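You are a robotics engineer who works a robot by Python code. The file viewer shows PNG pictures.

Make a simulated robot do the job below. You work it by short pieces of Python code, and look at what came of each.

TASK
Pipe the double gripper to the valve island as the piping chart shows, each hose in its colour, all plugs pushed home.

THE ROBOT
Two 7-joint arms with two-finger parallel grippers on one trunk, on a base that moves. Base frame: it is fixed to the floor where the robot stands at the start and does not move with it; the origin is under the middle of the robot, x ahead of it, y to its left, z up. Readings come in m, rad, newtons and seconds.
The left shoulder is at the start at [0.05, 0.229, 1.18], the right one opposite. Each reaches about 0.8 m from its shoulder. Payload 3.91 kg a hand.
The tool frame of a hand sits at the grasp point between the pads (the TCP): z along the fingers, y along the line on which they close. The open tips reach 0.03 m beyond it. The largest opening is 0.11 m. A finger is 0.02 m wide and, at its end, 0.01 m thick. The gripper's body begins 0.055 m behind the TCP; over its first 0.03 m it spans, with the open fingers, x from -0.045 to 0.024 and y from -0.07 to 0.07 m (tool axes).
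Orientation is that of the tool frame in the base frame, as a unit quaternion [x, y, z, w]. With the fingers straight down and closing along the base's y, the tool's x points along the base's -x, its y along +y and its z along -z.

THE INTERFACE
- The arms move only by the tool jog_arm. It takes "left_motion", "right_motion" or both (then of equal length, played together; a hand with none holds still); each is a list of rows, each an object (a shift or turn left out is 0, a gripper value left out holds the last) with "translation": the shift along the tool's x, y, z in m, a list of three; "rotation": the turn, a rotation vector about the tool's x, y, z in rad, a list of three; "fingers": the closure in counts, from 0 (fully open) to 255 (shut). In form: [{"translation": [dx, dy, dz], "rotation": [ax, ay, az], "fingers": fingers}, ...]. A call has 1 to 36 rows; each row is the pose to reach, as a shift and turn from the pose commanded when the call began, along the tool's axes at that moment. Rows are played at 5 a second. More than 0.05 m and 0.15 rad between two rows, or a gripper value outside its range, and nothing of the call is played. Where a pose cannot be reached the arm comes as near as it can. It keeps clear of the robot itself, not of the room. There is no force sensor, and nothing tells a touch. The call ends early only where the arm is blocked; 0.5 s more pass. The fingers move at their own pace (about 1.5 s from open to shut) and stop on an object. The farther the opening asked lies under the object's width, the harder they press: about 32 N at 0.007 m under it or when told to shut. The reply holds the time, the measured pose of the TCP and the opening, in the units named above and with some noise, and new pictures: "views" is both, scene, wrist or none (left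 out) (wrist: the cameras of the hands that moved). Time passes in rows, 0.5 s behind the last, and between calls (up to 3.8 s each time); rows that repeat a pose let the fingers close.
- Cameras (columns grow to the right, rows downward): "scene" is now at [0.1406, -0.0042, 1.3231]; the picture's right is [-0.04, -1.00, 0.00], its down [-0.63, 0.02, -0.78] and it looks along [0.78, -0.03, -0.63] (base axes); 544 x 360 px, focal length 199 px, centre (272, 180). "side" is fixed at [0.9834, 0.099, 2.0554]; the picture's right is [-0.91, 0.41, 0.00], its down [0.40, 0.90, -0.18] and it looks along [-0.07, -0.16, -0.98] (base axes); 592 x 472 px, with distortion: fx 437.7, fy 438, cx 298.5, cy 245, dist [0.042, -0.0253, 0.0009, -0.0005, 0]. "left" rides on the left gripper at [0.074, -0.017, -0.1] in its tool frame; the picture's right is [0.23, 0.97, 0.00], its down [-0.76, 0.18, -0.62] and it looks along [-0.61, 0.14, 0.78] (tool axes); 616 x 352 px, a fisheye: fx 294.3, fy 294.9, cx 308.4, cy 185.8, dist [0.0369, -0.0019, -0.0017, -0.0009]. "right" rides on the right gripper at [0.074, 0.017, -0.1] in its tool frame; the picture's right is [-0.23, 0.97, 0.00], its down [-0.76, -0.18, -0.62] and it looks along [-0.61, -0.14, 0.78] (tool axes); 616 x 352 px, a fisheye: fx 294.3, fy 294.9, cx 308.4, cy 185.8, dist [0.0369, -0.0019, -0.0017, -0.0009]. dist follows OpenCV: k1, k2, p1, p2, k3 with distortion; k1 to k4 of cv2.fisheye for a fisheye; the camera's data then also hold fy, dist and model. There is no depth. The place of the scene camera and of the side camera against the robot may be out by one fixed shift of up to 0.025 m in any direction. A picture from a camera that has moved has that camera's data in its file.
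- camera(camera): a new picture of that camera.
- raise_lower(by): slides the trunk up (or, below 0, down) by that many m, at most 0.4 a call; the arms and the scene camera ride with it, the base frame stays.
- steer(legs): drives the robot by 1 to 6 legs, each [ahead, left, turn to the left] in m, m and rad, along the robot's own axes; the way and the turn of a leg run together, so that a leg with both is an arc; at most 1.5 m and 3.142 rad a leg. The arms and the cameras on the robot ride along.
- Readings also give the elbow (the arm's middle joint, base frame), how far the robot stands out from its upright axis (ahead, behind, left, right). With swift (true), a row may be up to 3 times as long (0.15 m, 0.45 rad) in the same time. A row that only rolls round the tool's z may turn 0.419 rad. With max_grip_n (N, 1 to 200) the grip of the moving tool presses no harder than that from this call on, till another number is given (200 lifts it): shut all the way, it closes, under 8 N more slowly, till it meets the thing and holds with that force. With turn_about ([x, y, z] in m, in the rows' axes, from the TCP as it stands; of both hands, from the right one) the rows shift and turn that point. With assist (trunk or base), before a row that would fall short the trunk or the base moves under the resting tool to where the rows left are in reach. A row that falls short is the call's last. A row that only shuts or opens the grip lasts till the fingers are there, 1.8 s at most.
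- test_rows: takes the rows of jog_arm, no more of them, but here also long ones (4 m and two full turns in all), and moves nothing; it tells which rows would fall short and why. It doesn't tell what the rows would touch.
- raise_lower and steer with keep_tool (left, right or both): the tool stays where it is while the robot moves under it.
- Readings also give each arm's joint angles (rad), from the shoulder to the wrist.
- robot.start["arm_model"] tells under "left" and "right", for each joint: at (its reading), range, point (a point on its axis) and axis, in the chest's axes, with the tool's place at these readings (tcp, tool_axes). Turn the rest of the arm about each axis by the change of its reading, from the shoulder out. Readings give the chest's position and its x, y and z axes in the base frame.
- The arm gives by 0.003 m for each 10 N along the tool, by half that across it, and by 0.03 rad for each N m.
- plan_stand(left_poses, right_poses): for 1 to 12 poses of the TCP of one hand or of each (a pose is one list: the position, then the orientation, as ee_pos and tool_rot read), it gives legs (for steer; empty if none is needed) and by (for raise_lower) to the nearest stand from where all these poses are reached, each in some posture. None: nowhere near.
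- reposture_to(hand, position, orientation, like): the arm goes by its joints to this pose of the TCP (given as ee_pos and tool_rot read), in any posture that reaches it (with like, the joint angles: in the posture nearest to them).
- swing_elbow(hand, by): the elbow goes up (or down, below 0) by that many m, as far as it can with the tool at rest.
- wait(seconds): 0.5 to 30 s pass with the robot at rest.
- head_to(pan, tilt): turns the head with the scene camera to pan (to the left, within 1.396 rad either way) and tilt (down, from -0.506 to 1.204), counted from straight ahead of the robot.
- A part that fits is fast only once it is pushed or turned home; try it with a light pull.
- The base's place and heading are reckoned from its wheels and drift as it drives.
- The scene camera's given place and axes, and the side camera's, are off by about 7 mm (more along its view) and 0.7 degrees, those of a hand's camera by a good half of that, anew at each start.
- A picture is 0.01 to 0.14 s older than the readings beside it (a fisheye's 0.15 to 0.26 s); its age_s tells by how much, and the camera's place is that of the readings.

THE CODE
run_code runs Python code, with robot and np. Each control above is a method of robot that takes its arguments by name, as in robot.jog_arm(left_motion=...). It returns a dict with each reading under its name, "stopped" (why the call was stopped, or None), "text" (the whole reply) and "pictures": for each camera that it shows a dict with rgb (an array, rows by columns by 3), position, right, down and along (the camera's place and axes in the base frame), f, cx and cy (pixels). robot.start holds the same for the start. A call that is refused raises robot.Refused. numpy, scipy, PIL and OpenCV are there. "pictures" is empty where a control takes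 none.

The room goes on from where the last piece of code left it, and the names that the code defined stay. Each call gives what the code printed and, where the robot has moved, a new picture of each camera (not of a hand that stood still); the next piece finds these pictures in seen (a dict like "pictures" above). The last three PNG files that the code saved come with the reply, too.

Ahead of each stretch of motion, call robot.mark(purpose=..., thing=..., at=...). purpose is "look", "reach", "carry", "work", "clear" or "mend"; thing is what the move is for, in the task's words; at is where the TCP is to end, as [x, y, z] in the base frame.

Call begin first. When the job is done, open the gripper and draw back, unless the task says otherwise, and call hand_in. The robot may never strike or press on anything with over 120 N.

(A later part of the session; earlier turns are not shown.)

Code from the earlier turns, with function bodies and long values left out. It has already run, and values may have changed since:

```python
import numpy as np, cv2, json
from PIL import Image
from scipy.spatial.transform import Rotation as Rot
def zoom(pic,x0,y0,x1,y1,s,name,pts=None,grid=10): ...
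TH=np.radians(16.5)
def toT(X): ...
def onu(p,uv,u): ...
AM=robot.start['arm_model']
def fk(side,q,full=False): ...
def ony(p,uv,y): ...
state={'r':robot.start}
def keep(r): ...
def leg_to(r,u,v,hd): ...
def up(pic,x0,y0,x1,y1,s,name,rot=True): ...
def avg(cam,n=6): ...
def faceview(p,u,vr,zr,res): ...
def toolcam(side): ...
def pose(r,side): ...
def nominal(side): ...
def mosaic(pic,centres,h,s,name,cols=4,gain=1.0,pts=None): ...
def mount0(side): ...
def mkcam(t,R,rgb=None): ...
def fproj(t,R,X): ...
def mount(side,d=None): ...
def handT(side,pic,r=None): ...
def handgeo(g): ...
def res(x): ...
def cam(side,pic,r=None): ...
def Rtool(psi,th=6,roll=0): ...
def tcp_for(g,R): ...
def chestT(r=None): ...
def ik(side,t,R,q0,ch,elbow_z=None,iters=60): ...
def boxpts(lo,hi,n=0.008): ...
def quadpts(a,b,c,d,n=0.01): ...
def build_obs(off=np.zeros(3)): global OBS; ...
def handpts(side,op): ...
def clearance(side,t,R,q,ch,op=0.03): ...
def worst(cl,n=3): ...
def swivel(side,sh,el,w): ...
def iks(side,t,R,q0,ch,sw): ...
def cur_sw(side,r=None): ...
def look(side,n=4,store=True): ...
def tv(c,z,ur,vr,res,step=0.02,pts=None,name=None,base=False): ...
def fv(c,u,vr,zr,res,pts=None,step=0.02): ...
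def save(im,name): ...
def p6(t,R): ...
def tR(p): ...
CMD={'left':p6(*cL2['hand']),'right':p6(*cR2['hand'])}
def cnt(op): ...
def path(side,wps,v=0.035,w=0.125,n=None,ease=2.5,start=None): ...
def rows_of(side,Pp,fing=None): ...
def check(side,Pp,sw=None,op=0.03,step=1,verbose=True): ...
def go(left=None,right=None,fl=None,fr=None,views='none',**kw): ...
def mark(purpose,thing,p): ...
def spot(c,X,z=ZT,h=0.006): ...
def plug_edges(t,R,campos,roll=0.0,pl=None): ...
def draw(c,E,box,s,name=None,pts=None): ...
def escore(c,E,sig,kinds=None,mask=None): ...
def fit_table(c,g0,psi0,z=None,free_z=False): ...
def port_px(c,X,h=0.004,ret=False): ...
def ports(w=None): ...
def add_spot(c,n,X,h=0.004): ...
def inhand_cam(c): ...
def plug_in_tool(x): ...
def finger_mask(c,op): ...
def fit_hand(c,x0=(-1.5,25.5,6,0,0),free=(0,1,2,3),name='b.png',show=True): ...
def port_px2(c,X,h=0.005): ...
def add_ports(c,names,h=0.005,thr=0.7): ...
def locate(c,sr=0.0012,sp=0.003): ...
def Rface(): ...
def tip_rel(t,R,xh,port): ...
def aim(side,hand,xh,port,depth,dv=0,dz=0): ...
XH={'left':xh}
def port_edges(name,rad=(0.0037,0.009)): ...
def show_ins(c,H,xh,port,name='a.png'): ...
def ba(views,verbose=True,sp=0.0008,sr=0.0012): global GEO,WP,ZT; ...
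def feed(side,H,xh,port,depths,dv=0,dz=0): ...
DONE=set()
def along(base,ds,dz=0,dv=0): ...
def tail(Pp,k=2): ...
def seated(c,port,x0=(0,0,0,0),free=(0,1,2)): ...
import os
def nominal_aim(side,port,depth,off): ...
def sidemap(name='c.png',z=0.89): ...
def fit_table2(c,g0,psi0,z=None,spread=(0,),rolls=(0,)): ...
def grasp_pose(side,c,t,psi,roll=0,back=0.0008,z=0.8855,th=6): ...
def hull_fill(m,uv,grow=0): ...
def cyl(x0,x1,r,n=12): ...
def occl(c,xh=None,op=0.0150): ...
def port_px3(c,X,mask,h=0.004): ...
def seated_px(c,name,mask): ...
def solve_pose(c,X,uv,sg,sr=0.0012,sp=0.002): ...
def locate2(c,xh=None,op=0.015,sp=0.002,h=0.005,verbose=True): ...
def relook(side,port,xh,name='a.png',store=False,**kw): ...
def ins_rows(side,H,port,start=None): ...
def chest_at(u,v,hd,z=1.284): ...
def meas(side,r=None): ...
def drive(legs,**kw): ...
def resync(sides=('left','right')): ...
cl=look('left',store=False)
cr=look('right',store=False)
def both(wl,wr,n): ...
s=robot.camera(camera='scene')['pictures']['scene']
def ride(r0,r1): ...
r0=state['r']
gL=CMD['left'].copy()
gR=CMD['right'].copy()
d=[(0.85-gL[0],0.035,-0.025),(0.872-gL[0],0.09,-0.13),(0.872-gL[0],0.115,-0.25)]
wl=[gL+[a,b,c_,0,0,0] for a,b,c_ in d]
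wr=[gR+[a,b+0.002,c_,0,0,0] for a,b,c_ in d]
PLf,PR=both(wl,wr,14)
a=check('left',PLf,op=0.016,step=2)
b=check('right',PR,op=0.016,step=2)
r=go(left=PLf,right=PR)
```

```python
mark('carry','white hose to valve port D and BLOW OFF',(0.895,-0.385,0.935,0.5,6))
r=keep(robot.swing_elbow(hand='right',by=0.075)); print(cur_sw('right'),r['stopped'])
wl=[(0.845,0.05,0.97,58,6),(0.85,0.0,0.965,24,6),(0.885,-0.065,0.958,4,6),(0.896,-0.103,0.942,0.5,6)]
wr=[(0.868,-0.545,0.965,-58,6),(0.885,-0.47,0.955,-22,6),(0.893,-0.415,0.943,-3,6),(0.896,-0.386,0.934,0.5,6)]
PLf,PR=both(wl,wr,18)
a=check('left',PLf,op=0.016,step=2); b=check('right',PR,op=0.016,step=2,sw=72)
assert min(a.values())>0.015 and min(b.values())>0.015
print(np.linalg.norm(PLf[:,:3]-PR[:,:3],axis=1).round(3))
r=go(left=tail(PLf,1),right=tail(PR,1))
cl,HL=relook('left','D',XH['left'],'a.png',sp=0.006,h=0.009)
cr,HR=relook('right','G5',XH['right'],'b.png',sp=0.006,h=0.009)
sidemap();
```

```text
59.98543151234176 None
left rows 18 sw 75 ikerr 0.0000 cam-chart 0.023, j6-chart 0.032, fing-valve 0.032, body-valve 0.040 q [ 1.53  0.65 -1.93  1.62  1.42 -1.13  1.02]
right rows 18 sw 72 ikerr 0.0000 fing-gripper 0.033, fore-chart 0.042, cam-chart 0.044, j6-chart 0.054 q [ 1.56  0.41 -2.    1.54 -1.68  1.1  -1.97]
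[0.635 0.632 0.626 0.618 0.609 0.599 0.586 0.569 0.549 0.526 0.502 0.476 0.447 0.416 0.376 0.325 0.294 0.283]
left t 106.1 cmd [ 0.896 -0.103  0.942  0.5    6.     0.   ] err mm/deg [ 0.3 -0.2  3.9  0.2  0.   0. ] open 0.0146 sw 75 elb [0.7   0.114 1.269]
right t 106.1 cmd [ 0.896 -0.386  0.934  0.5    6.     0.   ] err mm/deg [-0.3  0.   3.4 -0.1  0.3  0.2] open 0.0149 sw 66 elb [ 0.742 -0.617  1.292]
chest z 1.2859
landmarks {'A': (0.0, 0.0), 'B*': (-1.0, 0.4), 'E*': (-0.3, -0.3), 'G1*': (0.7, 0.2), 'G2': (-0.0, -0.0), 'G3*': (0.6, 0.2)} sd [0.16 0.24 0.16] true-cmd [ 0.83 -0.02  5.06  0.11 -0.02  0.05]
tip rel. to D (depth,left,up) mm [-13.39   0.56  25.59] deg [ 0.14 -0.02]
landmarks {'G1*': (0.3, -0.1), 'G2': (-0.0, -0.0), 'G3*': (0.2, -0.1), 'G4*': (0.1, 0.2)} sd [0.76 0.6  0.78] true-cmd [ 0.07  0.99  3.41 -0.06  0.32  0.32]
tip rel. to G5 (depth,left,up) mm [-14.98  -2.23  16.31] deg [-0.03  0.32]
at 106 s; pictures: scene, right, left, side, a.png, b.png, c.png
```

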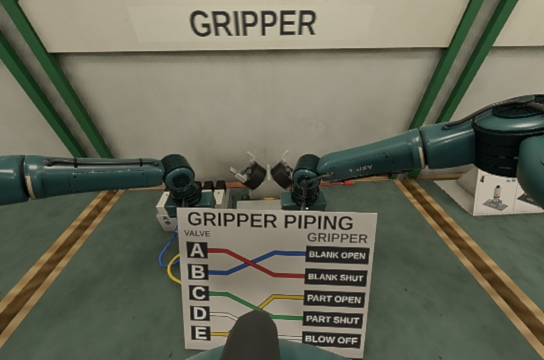

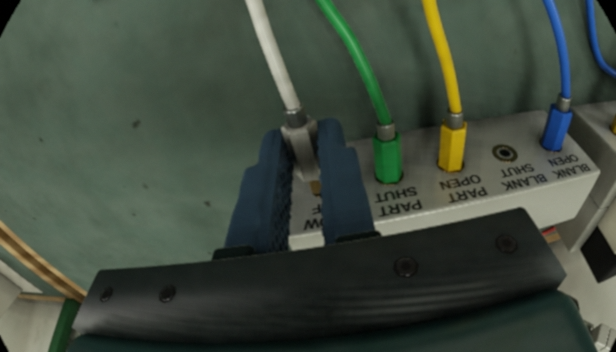

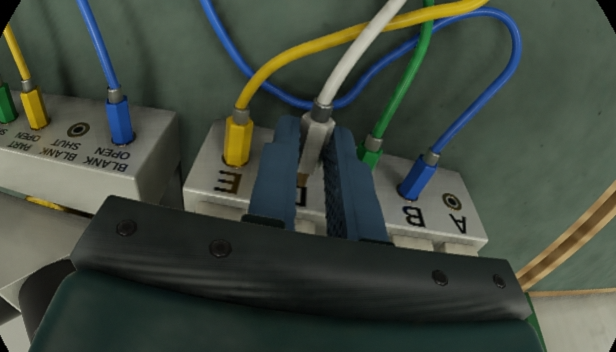

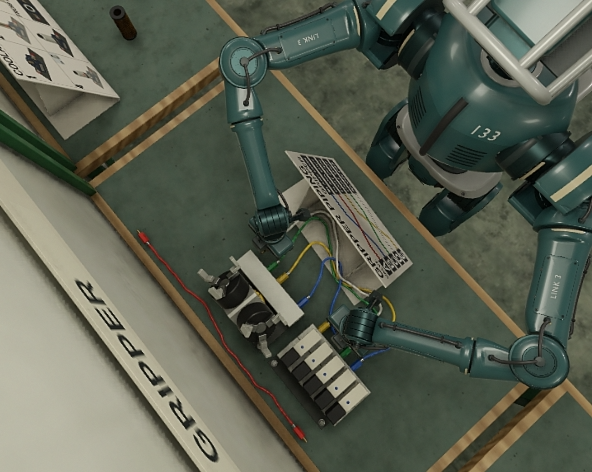

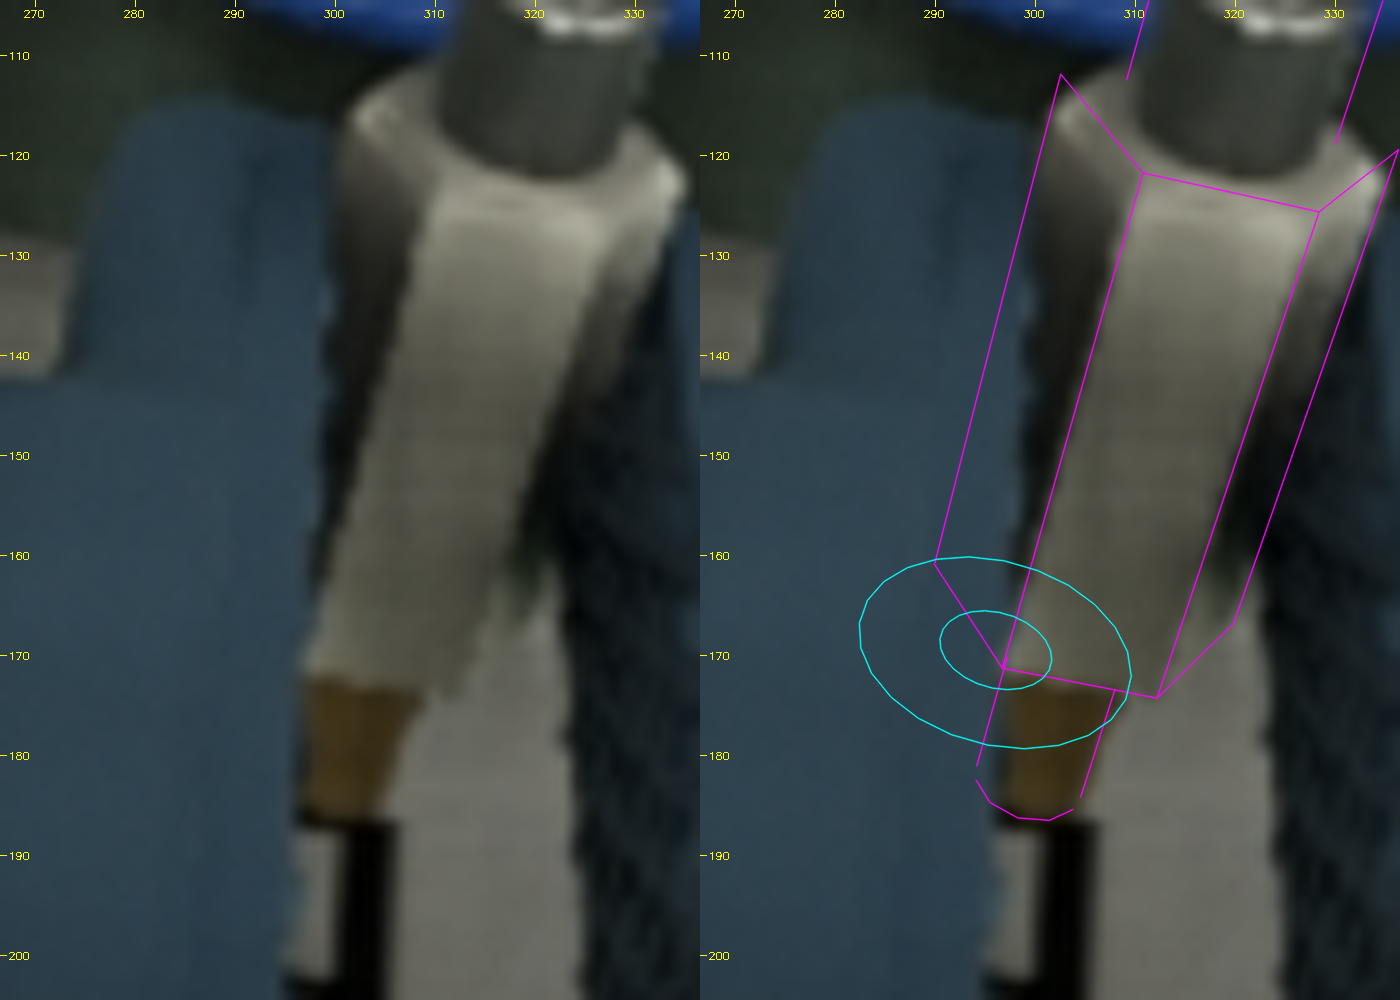

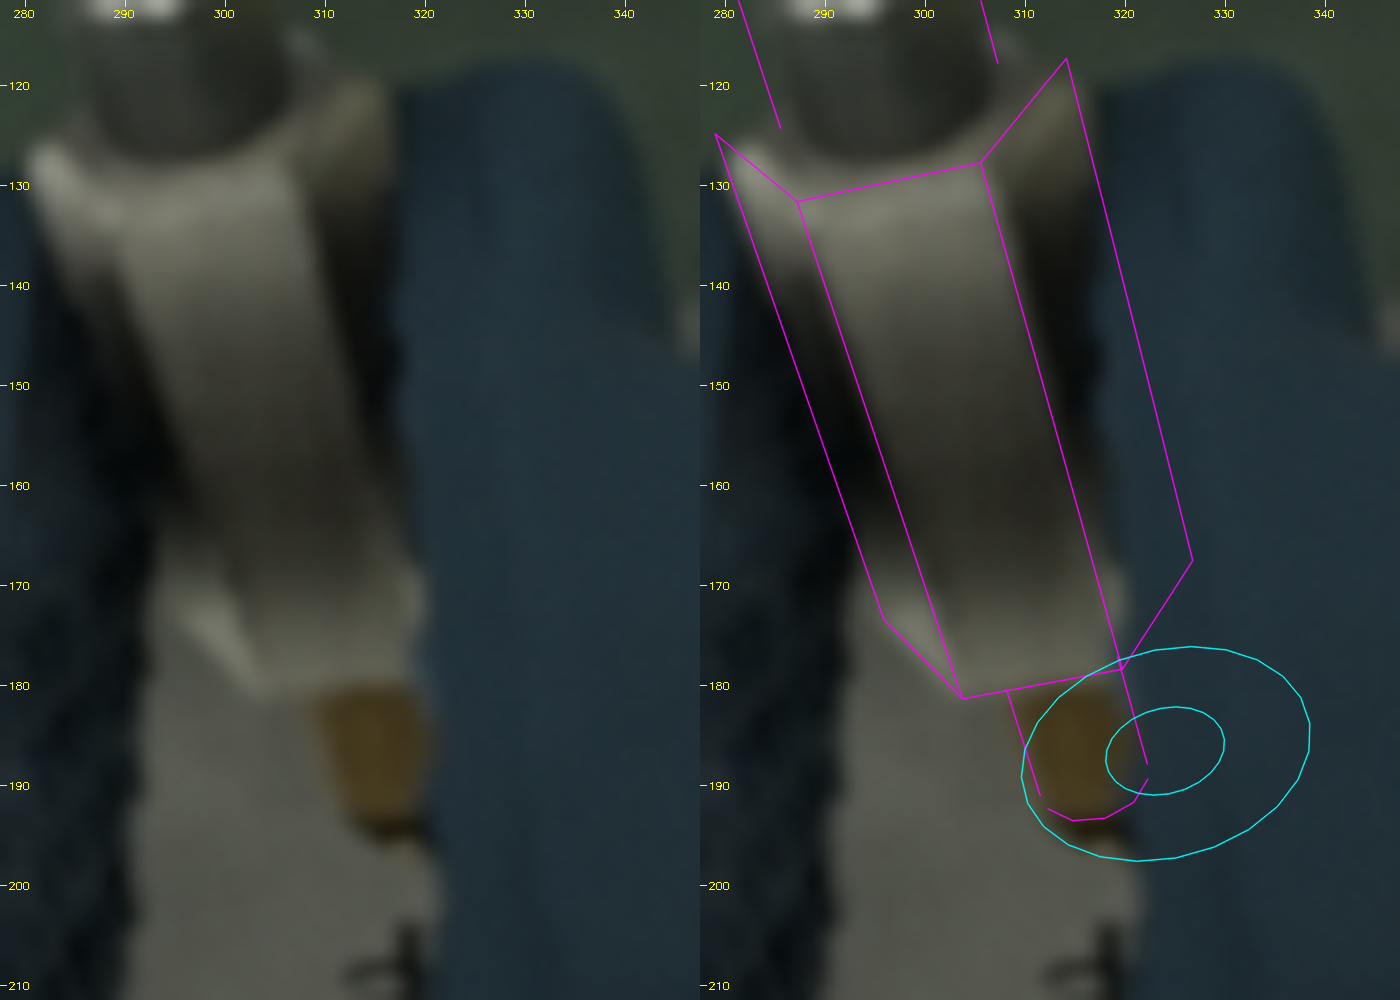

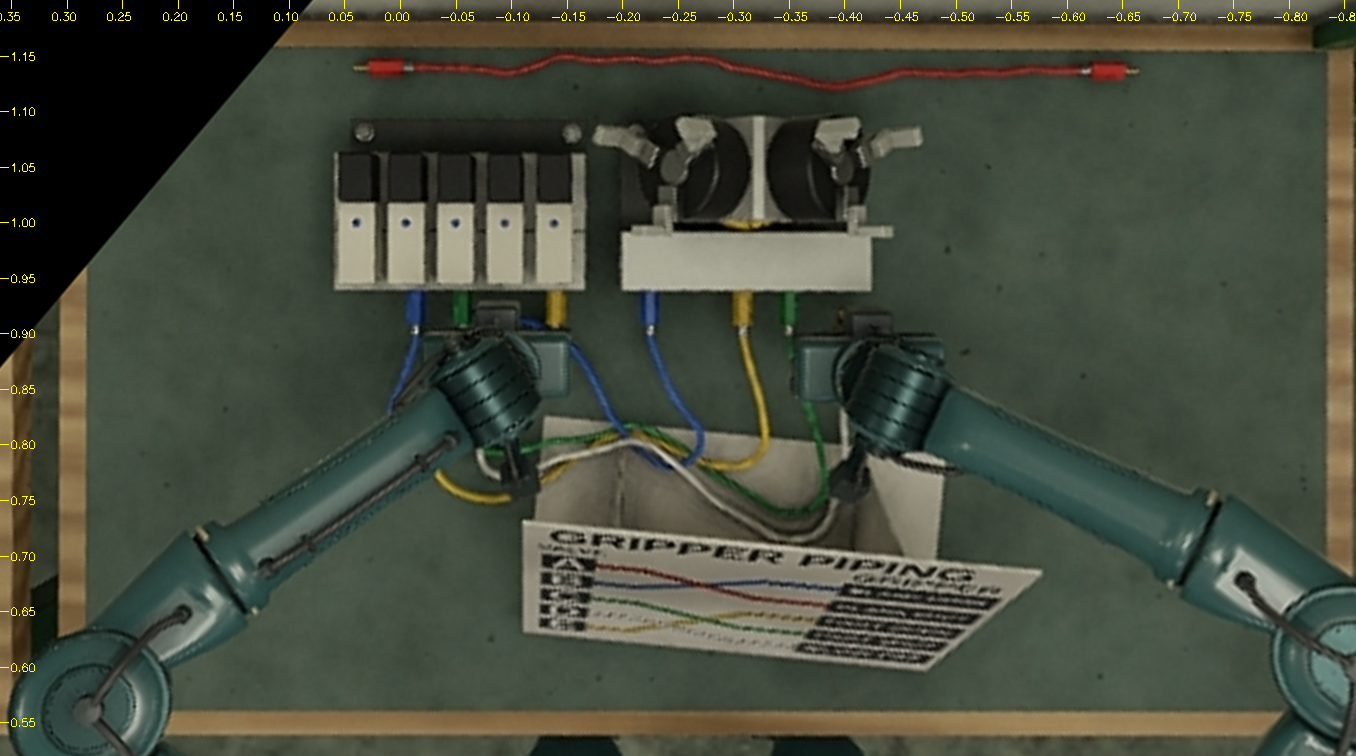

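```python
def along_ray(side,xh,z):
    tm,_=mount(side); p=np.array([xh[0],xh[3],xh[1]]); dd=p-tm*1e3; p=p+dd*(z-p[2])/dd[2]; x=xh.copy(); x[0],x[3],x[1]=p; return x
XH['left']=along_ray('left',XH['left'],27.0); XH['right']=along_ray('right',XH['right'],26.6); print(XH)
tl=aim('left',HL,XH['left'],'D',-0.0055); tr=aim('right',HR,XH['right'],'G5',-0.0055)
PLf=tail(path('left',[tl+[-0.003,0,0.006,0,0,0],tl],n=5),2); PR=tail(path('right',[tr+[-0.003,0,0.004,0,0,0],tr],n=5),2)
r=go(left=PLf,right=PR)
cl,HL=relook('left','D',XH['left'],'a.png',sp=0.003)
cr,HR=relook('right','G5',XH['right'],'b.png',sp=0.003)
```

```text
{'left': array([-0.0506, 27.    ,  6.    ,  0.2002,  0.    ]), 'right': array([-1.3502, 26.6   ,  6.    , -0.5944,  0.    ])}
left t 107.7 cmd [ 0.9034 -0.1035  0.9171  0.3634  6.0171 -0.0471] err mm/deg [ 1.5  0.6  4.2  0.3 -0.1  0.1] open 0.0146 sw 75 elb [0.703 0.105 1.255]
right t 107.7 cmd [ 0.9053 -0.3837  0.9181  0.5328  5.6847 -0.3237] err mm/deg [ 0.2 -0.1  2.9 -0.  -0.   0.2] open 0.0149 sw 66 elb [ 0.744 -0.608  1.281]
chest z 1.2859
landmarks {'A': (-0.0, 0.0), 'B*': (-1.2, 0.4), 'D~': (0.3, 0.0), 'E*': (-0.4, -0.6), 'G1*': (0.7, 0.0), 'G2': (-0.0, -0.0)} sd [0.13 0.2  0.14] true-cmd [ 0.97  0.45  5.79  0.25 -0.06  0.1 ]
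tip rel. to D (depth,left,up) mm [-5.36  0.54  0.71] deg [ 0.14 -0.05]
landmarks {'G1*': (0.1, -0.0), 'G2': (-0.0, -0.1), 'G3*': (0.5, 0.0), 'G4*': (0.2, -0.2), 'G5~': (-0.0, 0.3)} sd [0.28 0.19 0.29] true-cmd [-0.16  0.73  3.93 -0.09  0.01  0.04]
tip rel. to G5 (depth,left,up) mm [-5.74 -0.28  0.37] deg [-0.03 -0.3 ]
at 108 s; pictures: scene, right, left, side, a.png, b.png
```

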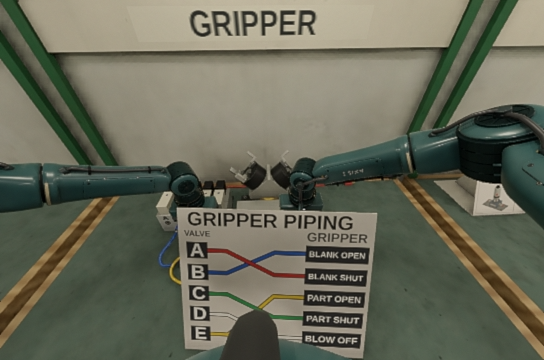

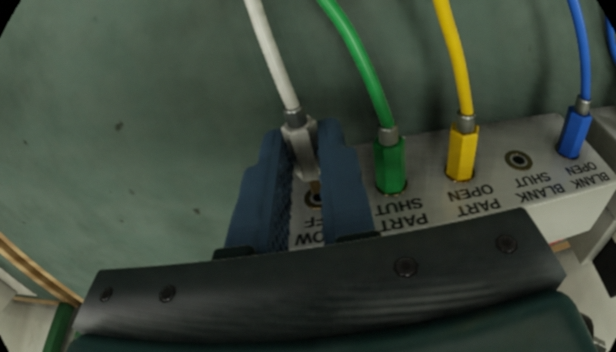

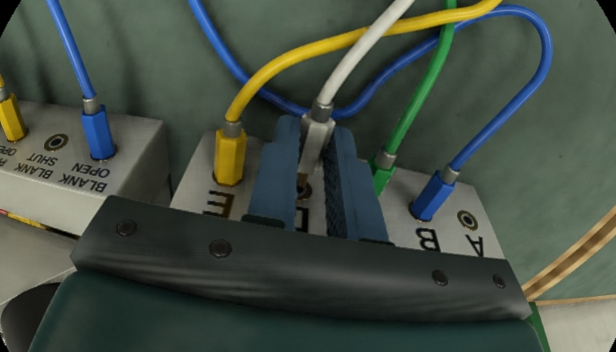

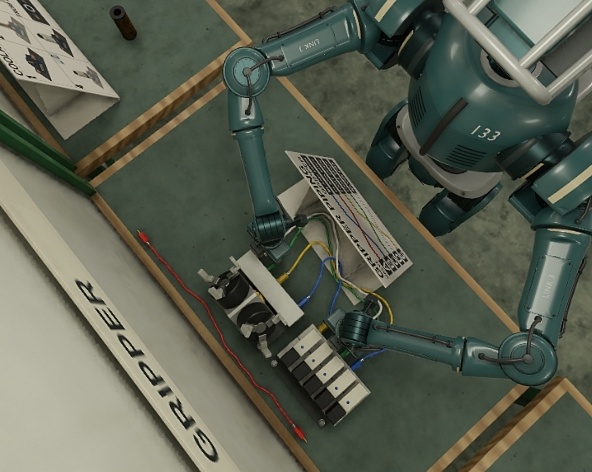

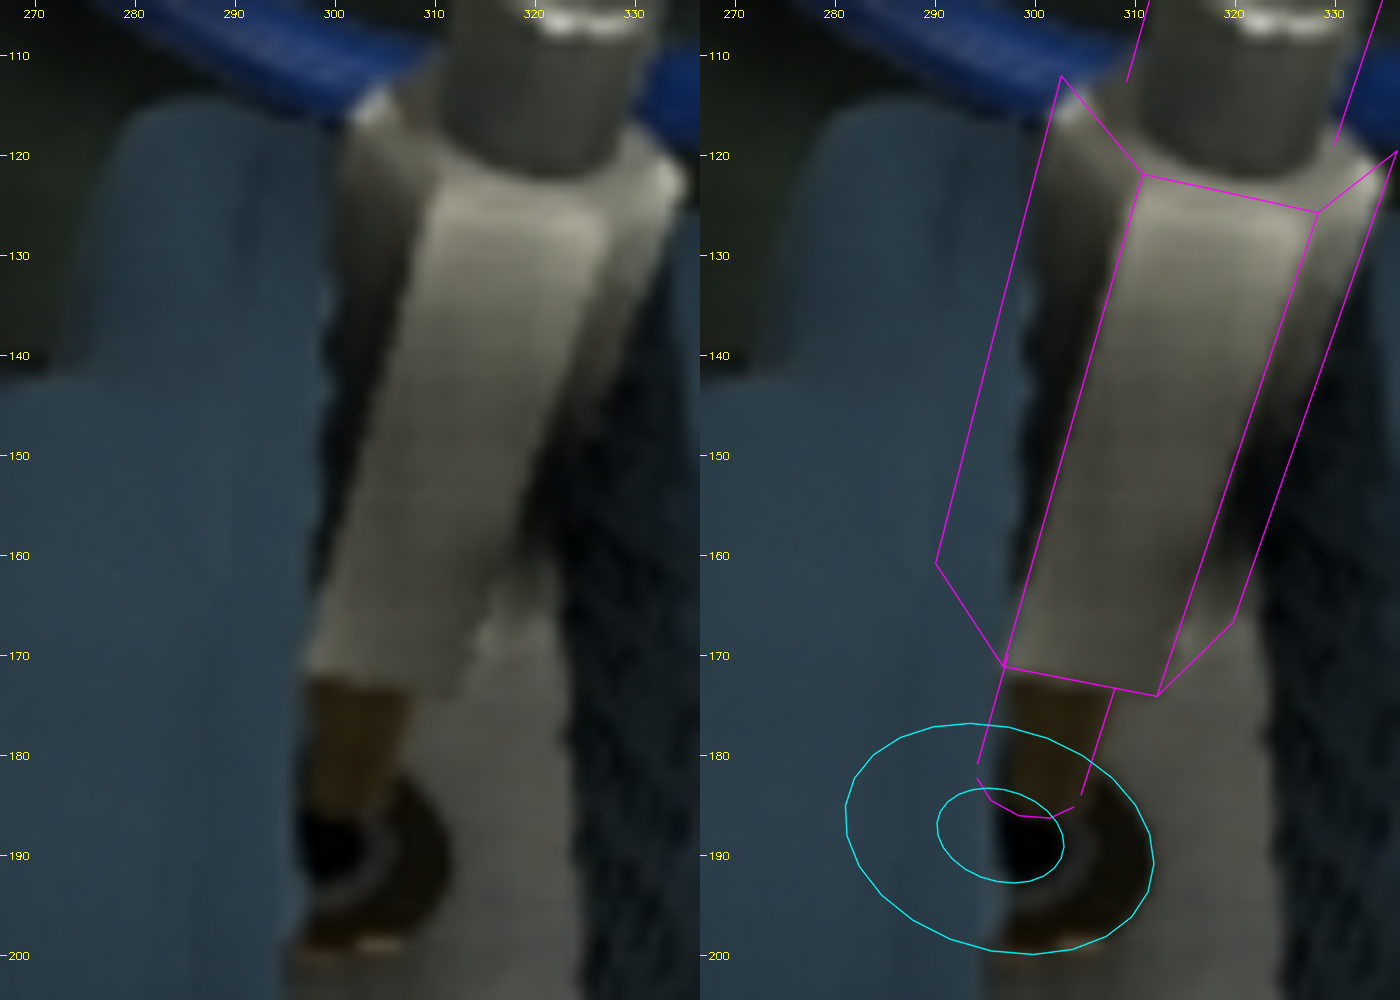

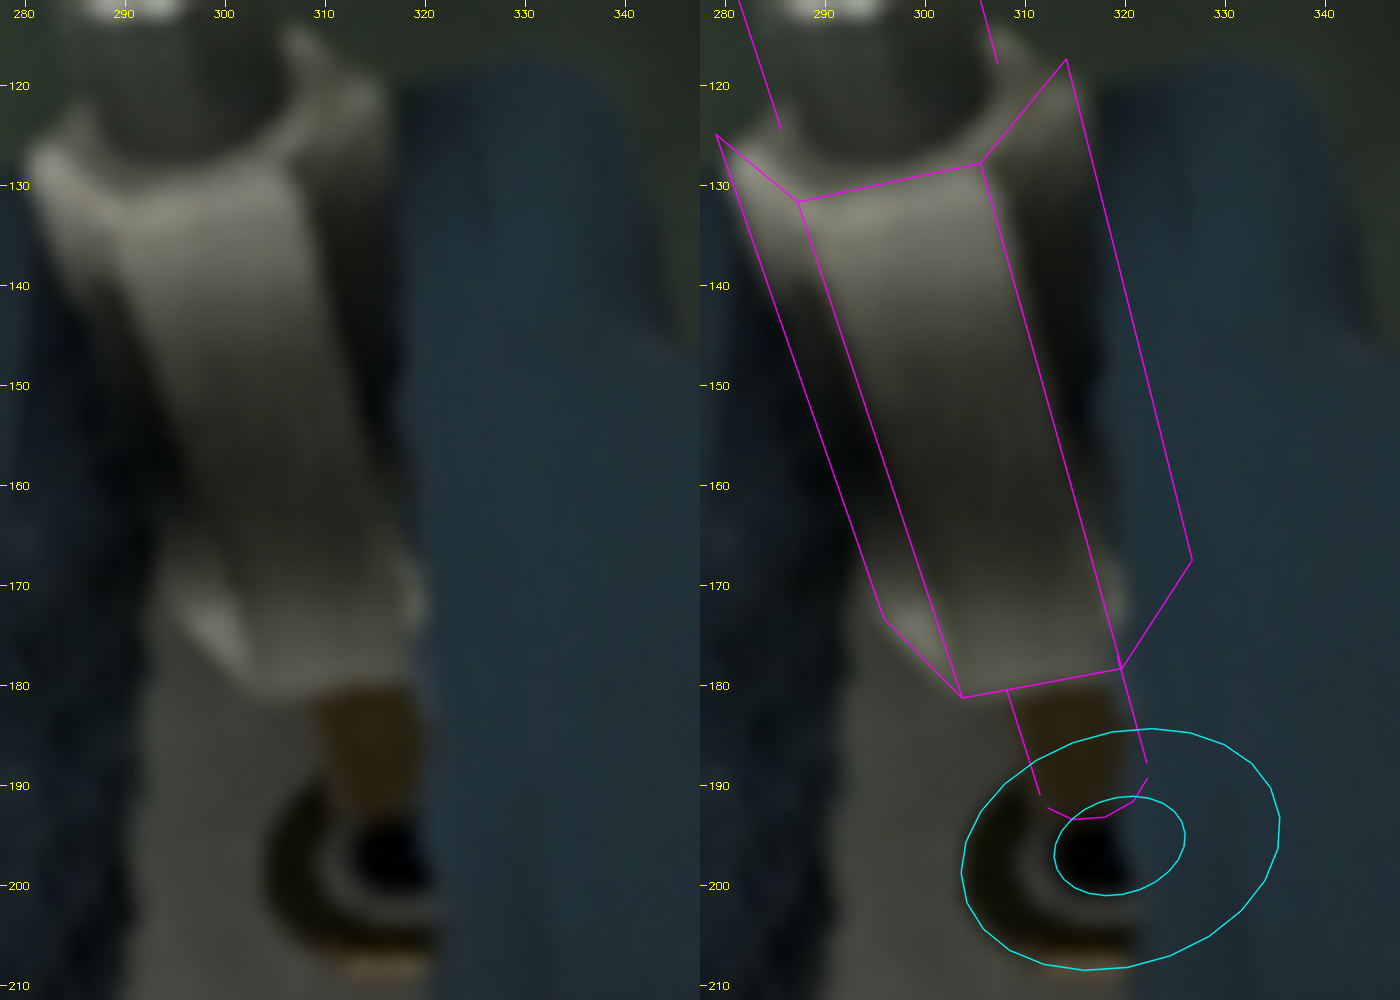

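```python
import inspect
PLr=ins_rows('left',HL,'D'); PRr=ins_rows('right',HR,'G5')
print(len(PLr),len(PRr)); print(np.round(PLr,4)); print(np.round(PRr,4))
mark('work','white hose plugs into valve D and BLOW OFF',PRr[-1])
r=go(left=PLr,right=PRr)
cL,HL=relook('left','D',XH['left'],'a.png',sp=0.003)
cR,HR=relook('right','G5',XH['right'],'b.png',sp=0.003)
```

```text
15 16
[[ 0.9042 -0.104   0.9163  0.2216  6.0628 -0.102 ]
 [ 0.9064 -0.104   0.9163  0.2216  6.0628 -0.102 ]
 [ 0.9097 -0.104   0.9163  0.2216  6.0628 -0.102 ]
 [ 0.913  -0.1039  0.9163  0.2216  6.0628 -0.102 ]
 [ 0.9163 -0.1039  0.9163  0.2216  6.0628 -0.102 ]
 [ 0.9196 -0.1039  0.9163  0.2216  6.0628 -0.102 ]
 [ 0.9229 -0.1038  0.9163  0.2216  6.0628 -0.102 ]
 [ 0.9262 -0.1038  0.9163  0.2216  6.0628 -0.102 ]
 [ 0.9282 -0.1038  0.9163  0.2216  6.0628 -0.102 ]
 [ 0.929  -0.1038  0.9163  0.2216  6.0628 -0.102 ]
 [ 0.929  -0.1038  0.9163  0.2216  6.0628 -0.102 ]
 [ 0.9242 -0.1038  0.9163  0.2216  6.0628 -0.102 ]
 [ 0.9204 -0.1039  0.9163  0.2216  6.0628 -0.102 ]
 [ 0.92   -0.1039  0.9163  0.2216  6.0628 -0.102 ]
 [ 0.92   -0.1039  0.9163  0.2216  6.0628 -0.102 ]]
[[ 0.9061 -0.3834  0.9176  0.565   5.9889 -0.0436]
 [ 0.9083 -0.3834  0.9176  0.565   5.9889 -0.0436]
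 [ 0.9111 -0.3834  0.9176  0.565   5.9889 -0.0436]
 [ 0.914  -0.3833  0.9176  0.565   5.9889 -0.0436]
 [ 0.9169 -0.3833  0.9176  0.565   5.9889 -0.0436]
 [ 0.9198 -0.3833  0.9176  0.565   5.9889 -0.0436]
 [ 0.9226 -0.3833  0.9176  0.565   5.9889 -0.0436]
 [ 0.9255 -0.3832  0.9176  0.565   5.9889 -0.0436]
 [ 0.9284 -0.3832  0.9176  0.565   5.9889 -0.0436]
 [ 0.9304 -0.3832  0.9176  0.565   5.9889 -0.0436]
 [ 0.9312 -0.3832  0.9176  0.565   5.9889 -0.0436]
 [ 0.9312 -0.3832  0.9176  0.565   5.9889 -0.0436]
 [ 0.9264 -0.3832  0.9176  0.565   5.9889 -0.0436]
 [ 0.9226 -0.3833  0.9176  0.565   5.9889 -0.0436]
 [ 0.9222 -0.3833  0.9176  0.565   5.9889 -0.0436]
 [ 0.9222 -0.3833  0.9176  0.565   5.9889 -0.0436]]
left t 111.1 cmd [ 0.92   -0.1039  0.9163  0.2216  6.0628 -0.102 ] err mm/deg [3.5 0.9 4.4 0.5 0.3 0.2] open 0.0146 sw 75 elb [0.71  0.095 1.254]
right t 111.1 cmd [ 0.9222 -0.3833  0.9176  0.565   5.9889 -0.0436] err mm/deg [3.7 0.3 3.2 0.2 0.4 0. ] open 0.0149 sw 67 elb [ 0.746 -0.597  1.275]
chest z 1.2857
landmarks {'A': (0.1, -0.0), 'B*': (-1.1, 0.3), 'C*': (-0.4, 1.3), 'E*': (-0.2, -0.3), 'G1*': (0.9, -0.0), 'G2': (-0.0, -0.0)} sd [0.12 0.21 0.13] true-cmd [2.86 0.11 6.24 0.54 0.35 0.2 ]
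tip rel. to D (depth,left,up) mm [13.09 -0.21  0.66] deg [0.29 0.41]
landmarks {'G1*': (-0.1, 0.2), 'G2': (-0.0, -0.0), 'G3*': (0.5, 0.0), 'G4*': (-0.2, 0.5)} sd [0.51 0.49 0.58] true-cmd [2.46 0.86 3.39 0.09 0.3  0.01]
tip rel. to G5 (depth,left,up) mm [13.83  0.21 -0.39] deg [0.18 0.29]
at 111 s; pictures: scene, right, left, side, a.png, b.png
```

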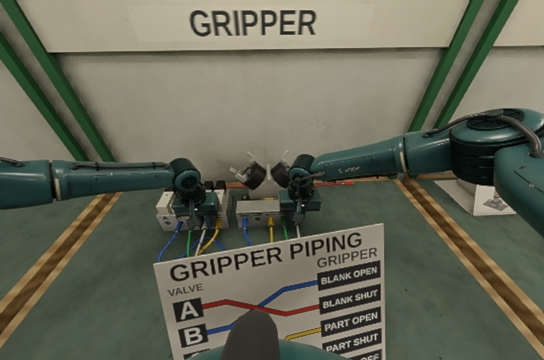

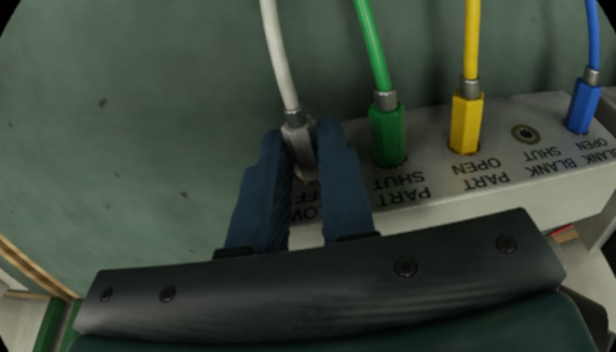

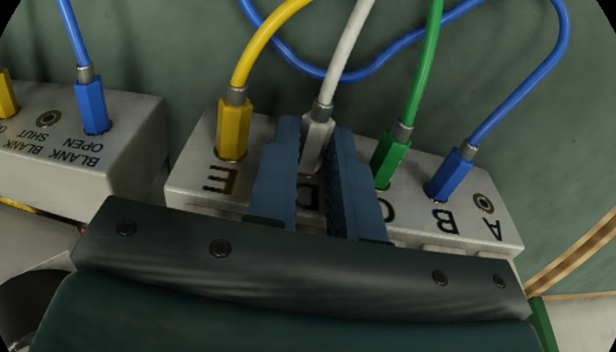

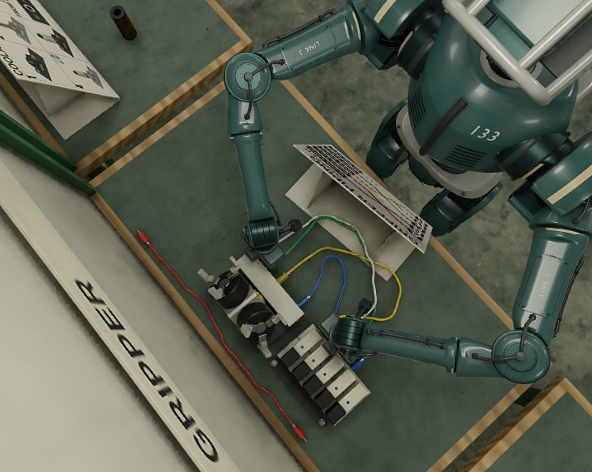

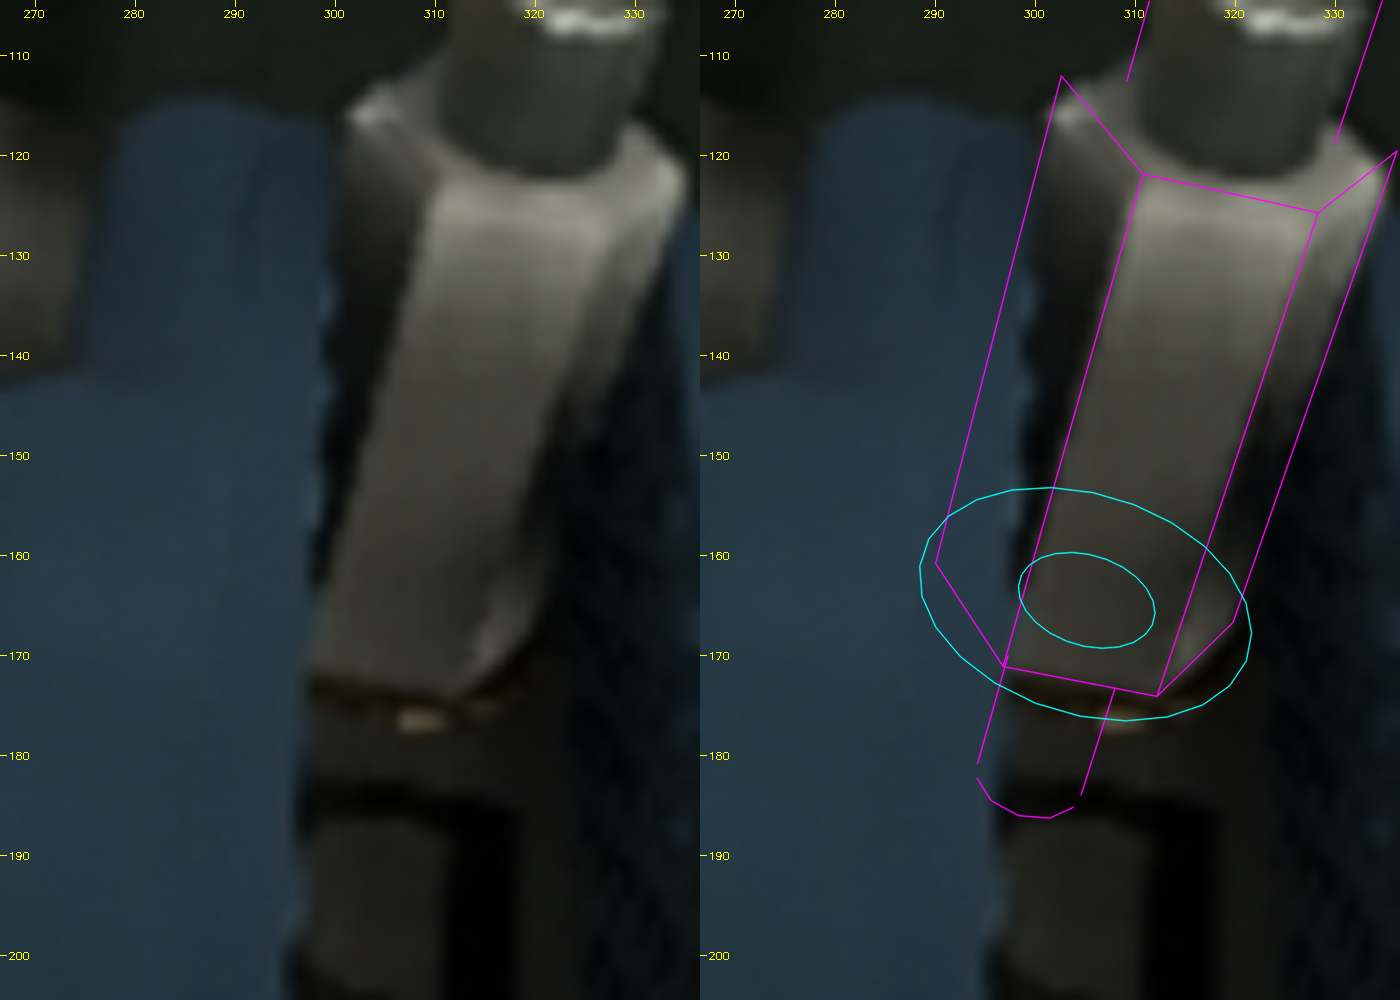

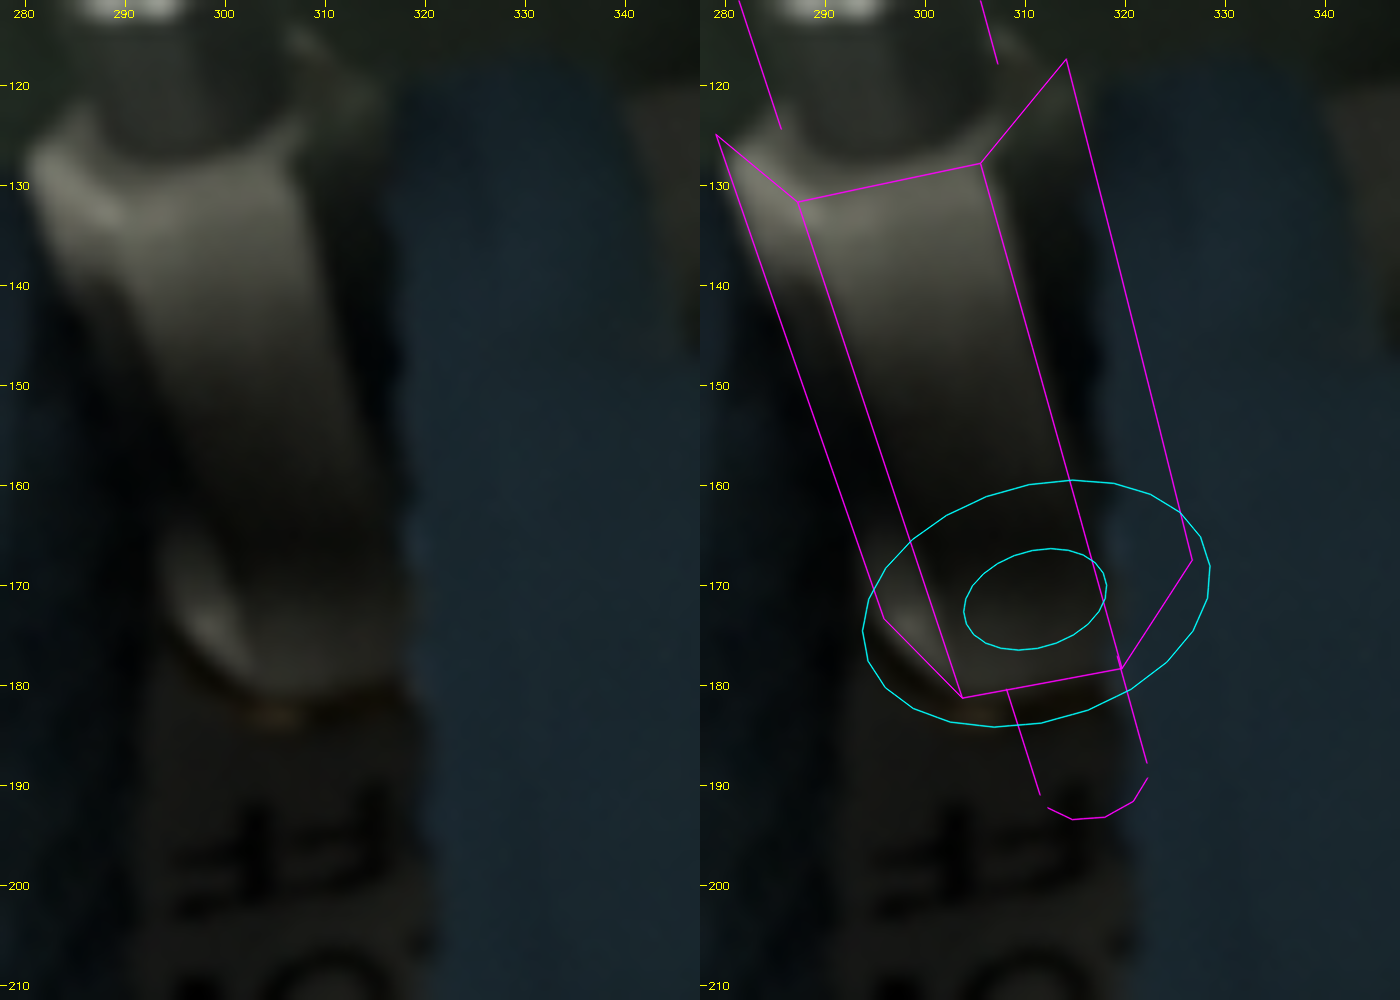

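```python
DONE|={'D','G5'}
r=state['r']; print({k:v for k,v in r.items() if k not in('pictures','text')})
```

```text
{'stopped': None, 't': 111.1, 'left_ee_pos': [0.912, 0.1627, 0.9461], 'left_tool_rot': [-0.149, 0.987, 0.009, 0.055], 'left_opening': 0.0146, 'left_joint angles': [1.489, 0.583, -1.932, 1.464, 1.443, -1.093, 0.948], 'left_elbow': [0.6537, 0.2928, 1.2544], 'right_ee_pos': [0.9938, -0.1051, 0.9462], 'right_tool_rot': [-0.15, 0.987, 0.008, 0.055], 'right_opening': 0.0149, 'right_joint angles': [1.573, 0.333, -2.077, 1.382, -1.578, 1.021, -2.068], 'right_elbow': [0.8852, -0.3606, 1.2752], "left joints allow a turn about the tool's z of": [3.84, -2.094], "right joints allow a turn about the tool's z of": [5.061, -0.873], 'trunk travel left (down, up)': [-0.504, -0.001], 'robot x, y, heading': [0.4629, -0.1626, 0.295], 'stands out': [0.564, 0.295, 0.456, 0.387], 'chest position': [0.4634, -0.1639, 1.2857], 'chest axes': [[0.9565, 0.2917, -0.0007], [-0.2917, 0.9565, 0.0001], [0.0007, 0.0001, 1.0]], 'head pan, tilt': [-0.038, 0.682]}
at 111 s; pictures: none, as the robot has not moved
```

```python
print(OBS.keys(), np.round(AM['right']['range'],2))
def ev(side,p,ch,sw,op=0.03,q0=None,lab=''):
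    t,R=tR(np.array(p,float)); q0=state['r'][side+'_joint angles'] if q0 is None else q0
    q,e=iks(side,t,R,q0,ch,sw); cl,el=clearance(side,t,R,q,ch,op)
    print(lab,np.round(p,3),'sw',sw,'e %.4f'%e,worst(cl,3),'q',np.round(q,2)); return q
for vb in(-0.15,-0.1,-0.05):
    ch=chest_at(0.396,vb,0); print('--- stand',vb)
    for sw in (68,85):
        ev('right',[0.905,0.017,0.92,0,6,0],ch,sw,lab='A ')
        ev('right',[0.905,-0.263,0.92,0,6,0],ch,sw,lab='G2')
        ev('right',[0.885,-0.15,0.96,20,6,0],ch,sw,lab='ch')
        ev('right',[0.86,-0.57,0.8855,-90,6,0],ch,sw,lab='pk')
```

```text
dict_keys(['chart', 'valve', 'gripper', 'wall']) [[-1.15  2.97]
 [-0.4   2.57]
 [-2.57  2.57]
 [ 0.03  2.51]
 [-2.86  2.86]
 [-2.01  2.01]
 [-3.    3.  ]]
--- stand -0.15
A  [0.905 0.017 0.92  0.    6.    0.   ] sw 68 e 0.0139 fore-chart -0.013, body-valve 0.016, fing-valve 0.024 q [ 1.33 -0.4  -1.8   0.63 -1.69  1.24 -2.05]
G2 [ 0.905 -0.263  0.92   0.     6.     0.   ] sw 68 e 0.0000 fing-gripper 0.025, fore-chart 0.030, cam-chart 0.039 q [ 1.57  0.41 -2.07  1.49 -1.63  1.03 -2.02]
ch [ 0.885 -0.15   0.96  20.     6.     0.   ] sw 68 e 0.0000 cam-chart 0.019, j6-chart 0.027, fing-valve 0.036 q [ 1.64  0.16 -2.02  1.44 -1.53  1.08 -2.21]
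pk [  0.86   -0.57    0.886 -90.      6.      0.   ] sw 68 e 0.0000 fore-chart 0.053, fing-chart 0.077, j6-chart 0.078 q [ 1.45  1.03 -2.    1.45 -1.68  1.08 -1.09]
A  [0.905 0.017 0.92  0.    6.    0.   ] sw 85 e 0.0130 fore-chart -0.018, body-valve 0.016, fing-valve 0.024 q [ 1.29 -0.4  -1.7   0.62 -1.81  1.28 -2.07]
G2 [ 0.905 -0.263  0.92   0.     6.     0.   ] sw 85 e 0.0000 fore-chart 0.006, fing-gripper 0.025, upper-chart 0.029 q [ 1.37  0.47 -1.76  1.49 -1.83  1.23 -2.06]
ch [ 0.885 -0.15   0.96  20.     6.     0.   ] sw 85 e 0.0000 cam-chart 0.019, j6-chart 0.027, fore-chart 0.027 q [ 1.45  0.22 -1.76  1.44 -1.75  1.28 -2.23]
pk [  0.86   -0.57    0.886 -90.      6.      0.   ] sw 85 e 0.0000 fore-chart 0.053, fing-chart 0.077, j6-chart 0.078 q [ 1.06  1.06 -1.44  1.45 -1.88  1.27 -1.13]
--- stand -0.1
A  [0.905 0.017 0.92  0.    6.    0.   ] sw 68 e 0.0000 fore-chart 0.007, body-valve 0.016, fing-valve 0.024 q [ 1.47 -0.3  -2.05  0.81 -1.42  1.13 -2.02]
G2 [ 0.905 -0.263  0.92   0.     6.     0.   ] sw 68 e 0.0000 fing-gripper 0.025, fore-chart 0.025, cam-chart 0.039 q [ 1.58  0.54 -2.07  1.54 -1.65  1.02 -2.1 ]
ch [ 0.885 -0.15   0.96  20.     6.     0.   ] sw 68 e 0.0000 cam-chart 0.019, j6-chart 0.027, fing-valve 0.036 q [ 1.65  0.3  -2.04  1.55 -1.56  1.07 -2.25]
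pk [  0.86   -0.57    0.886 -90.      6.      0.   ] sw 68 e 0.0000 fore-chart 0.039, fing-chart 0.077, j6-chart 0.078 q [ 1.41  1.08 -1.95  1.34 -1.64  1.07 -1.26]
A  [0.905 0.017 0.92  0.    6.    0.   ] sw 85 e 0.0000 fore-chart -0.008, body-valve 0.016, fing-valve 0.024 q [ 1.36 -0.26 -1.81  0.81 -1.7   1.25 -2.02]
G2 [ 0.905 -0.263  0.92   0.     6.     0.   ] sw 85 e 0.0000 fore-chart -0.000, fing-gripper 0.025, upper-chart 0.035 q [ 1.35  0.6  -1.73  1.54 -1.84  1.22 -2.14]
ch [ 0.885 -0.15   0.96  20.     6.     0.   ] sw 85 e 0.0000 cam-chart 0.019, fore-chart 0.025, j6-chart 0.027 q [ 1.45  0.37 -1.75  1.55 -1.76  1.27 -2.27]
pk [  0.86   -0.57    0.886 -90.      6.      0.   ] sw 85 e 0.0000 fore-chart 0.038, fing-chart 0.077, j6-chart 0.078 q [ 1.01  1.1  -1.36  1.34 -1.86  1.26 -1.29]
--- stand -0.05
A  [0.905 0.017 0.92  0.    6.    0.   ] sw 68 e 0.0000 fore-chart 0.016, body-valve 0.016, fing-valve 0.024 q [ 1.51 -0.12 -2.04  1.05 -1.49  1.1  -1.95]
G2 [ 0.905 -0.263  0.92   0.     6.     0.   ] sw 68 e 0.0000 fore-chart 0.019, fing-gripper 0.025, cam-chart 0.039 q [ 1.59  0.66 -2.08  1.56 -1.65  1.01 -2.2 ]
ch [ 0.885 -0.15   0.96  20.     6.     0.   ] sw 68 e 0.0000 cam-chart 0.019, j6-chart 0.027, fore-chart 0.035 q [ 1.67  0.44 -2.06  1.62 -1.58  1.05 -2.31]
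pk [  0.86   -0.57    0.886 -90.      6.      0.   ] sw 68 e 0.0000 fore-chart 0.021, fing-chart 0.077, j6-chart 0.078 q [ 1.35  1.11 -1.89  1.2  -1.59  1.07 -1.44]
A  [0.905 0.017 0.92  0.    6.    0.   ] sw 85 e 0.0000 fore-chart -0.004, body-valve 0.016, upper-chart 0.023 q [ 1.37 -0.07 -1.8   1.05 -1.74  1.25 -1.96]
G2 [ 0.905 -0.263  0.92   0.     6.     0.   ] sw 85 e 0.0000 fore-chart -0.006, fing-gripper 0.025, cam-chart 0.039 q [ 1.33  0.73 -1.7   1.56 -1.84  1.21 -2.24]
ch [ 0.885 -0.15   0.96  20.     6.     0.   ] sw 85 e 0.0000 cam-chart 0.019, fore-chart 0.021, j6-chart 0.027 q [ 1.44  0.51 -1.75  1.62 -1.78  1.27 -2.33]
pk [  0.86   -0.57    0.886 -90.      6.      0.   ] sw 85 e 0.0000 fore-chart 0.021, fing-chart 0.077, j6-chart 0.078 q [ 0.98  1.11 -1.3   1.2  -1.82  1.24 -1.46]
at 111 s; pictures: none, as the robot has not moved
```

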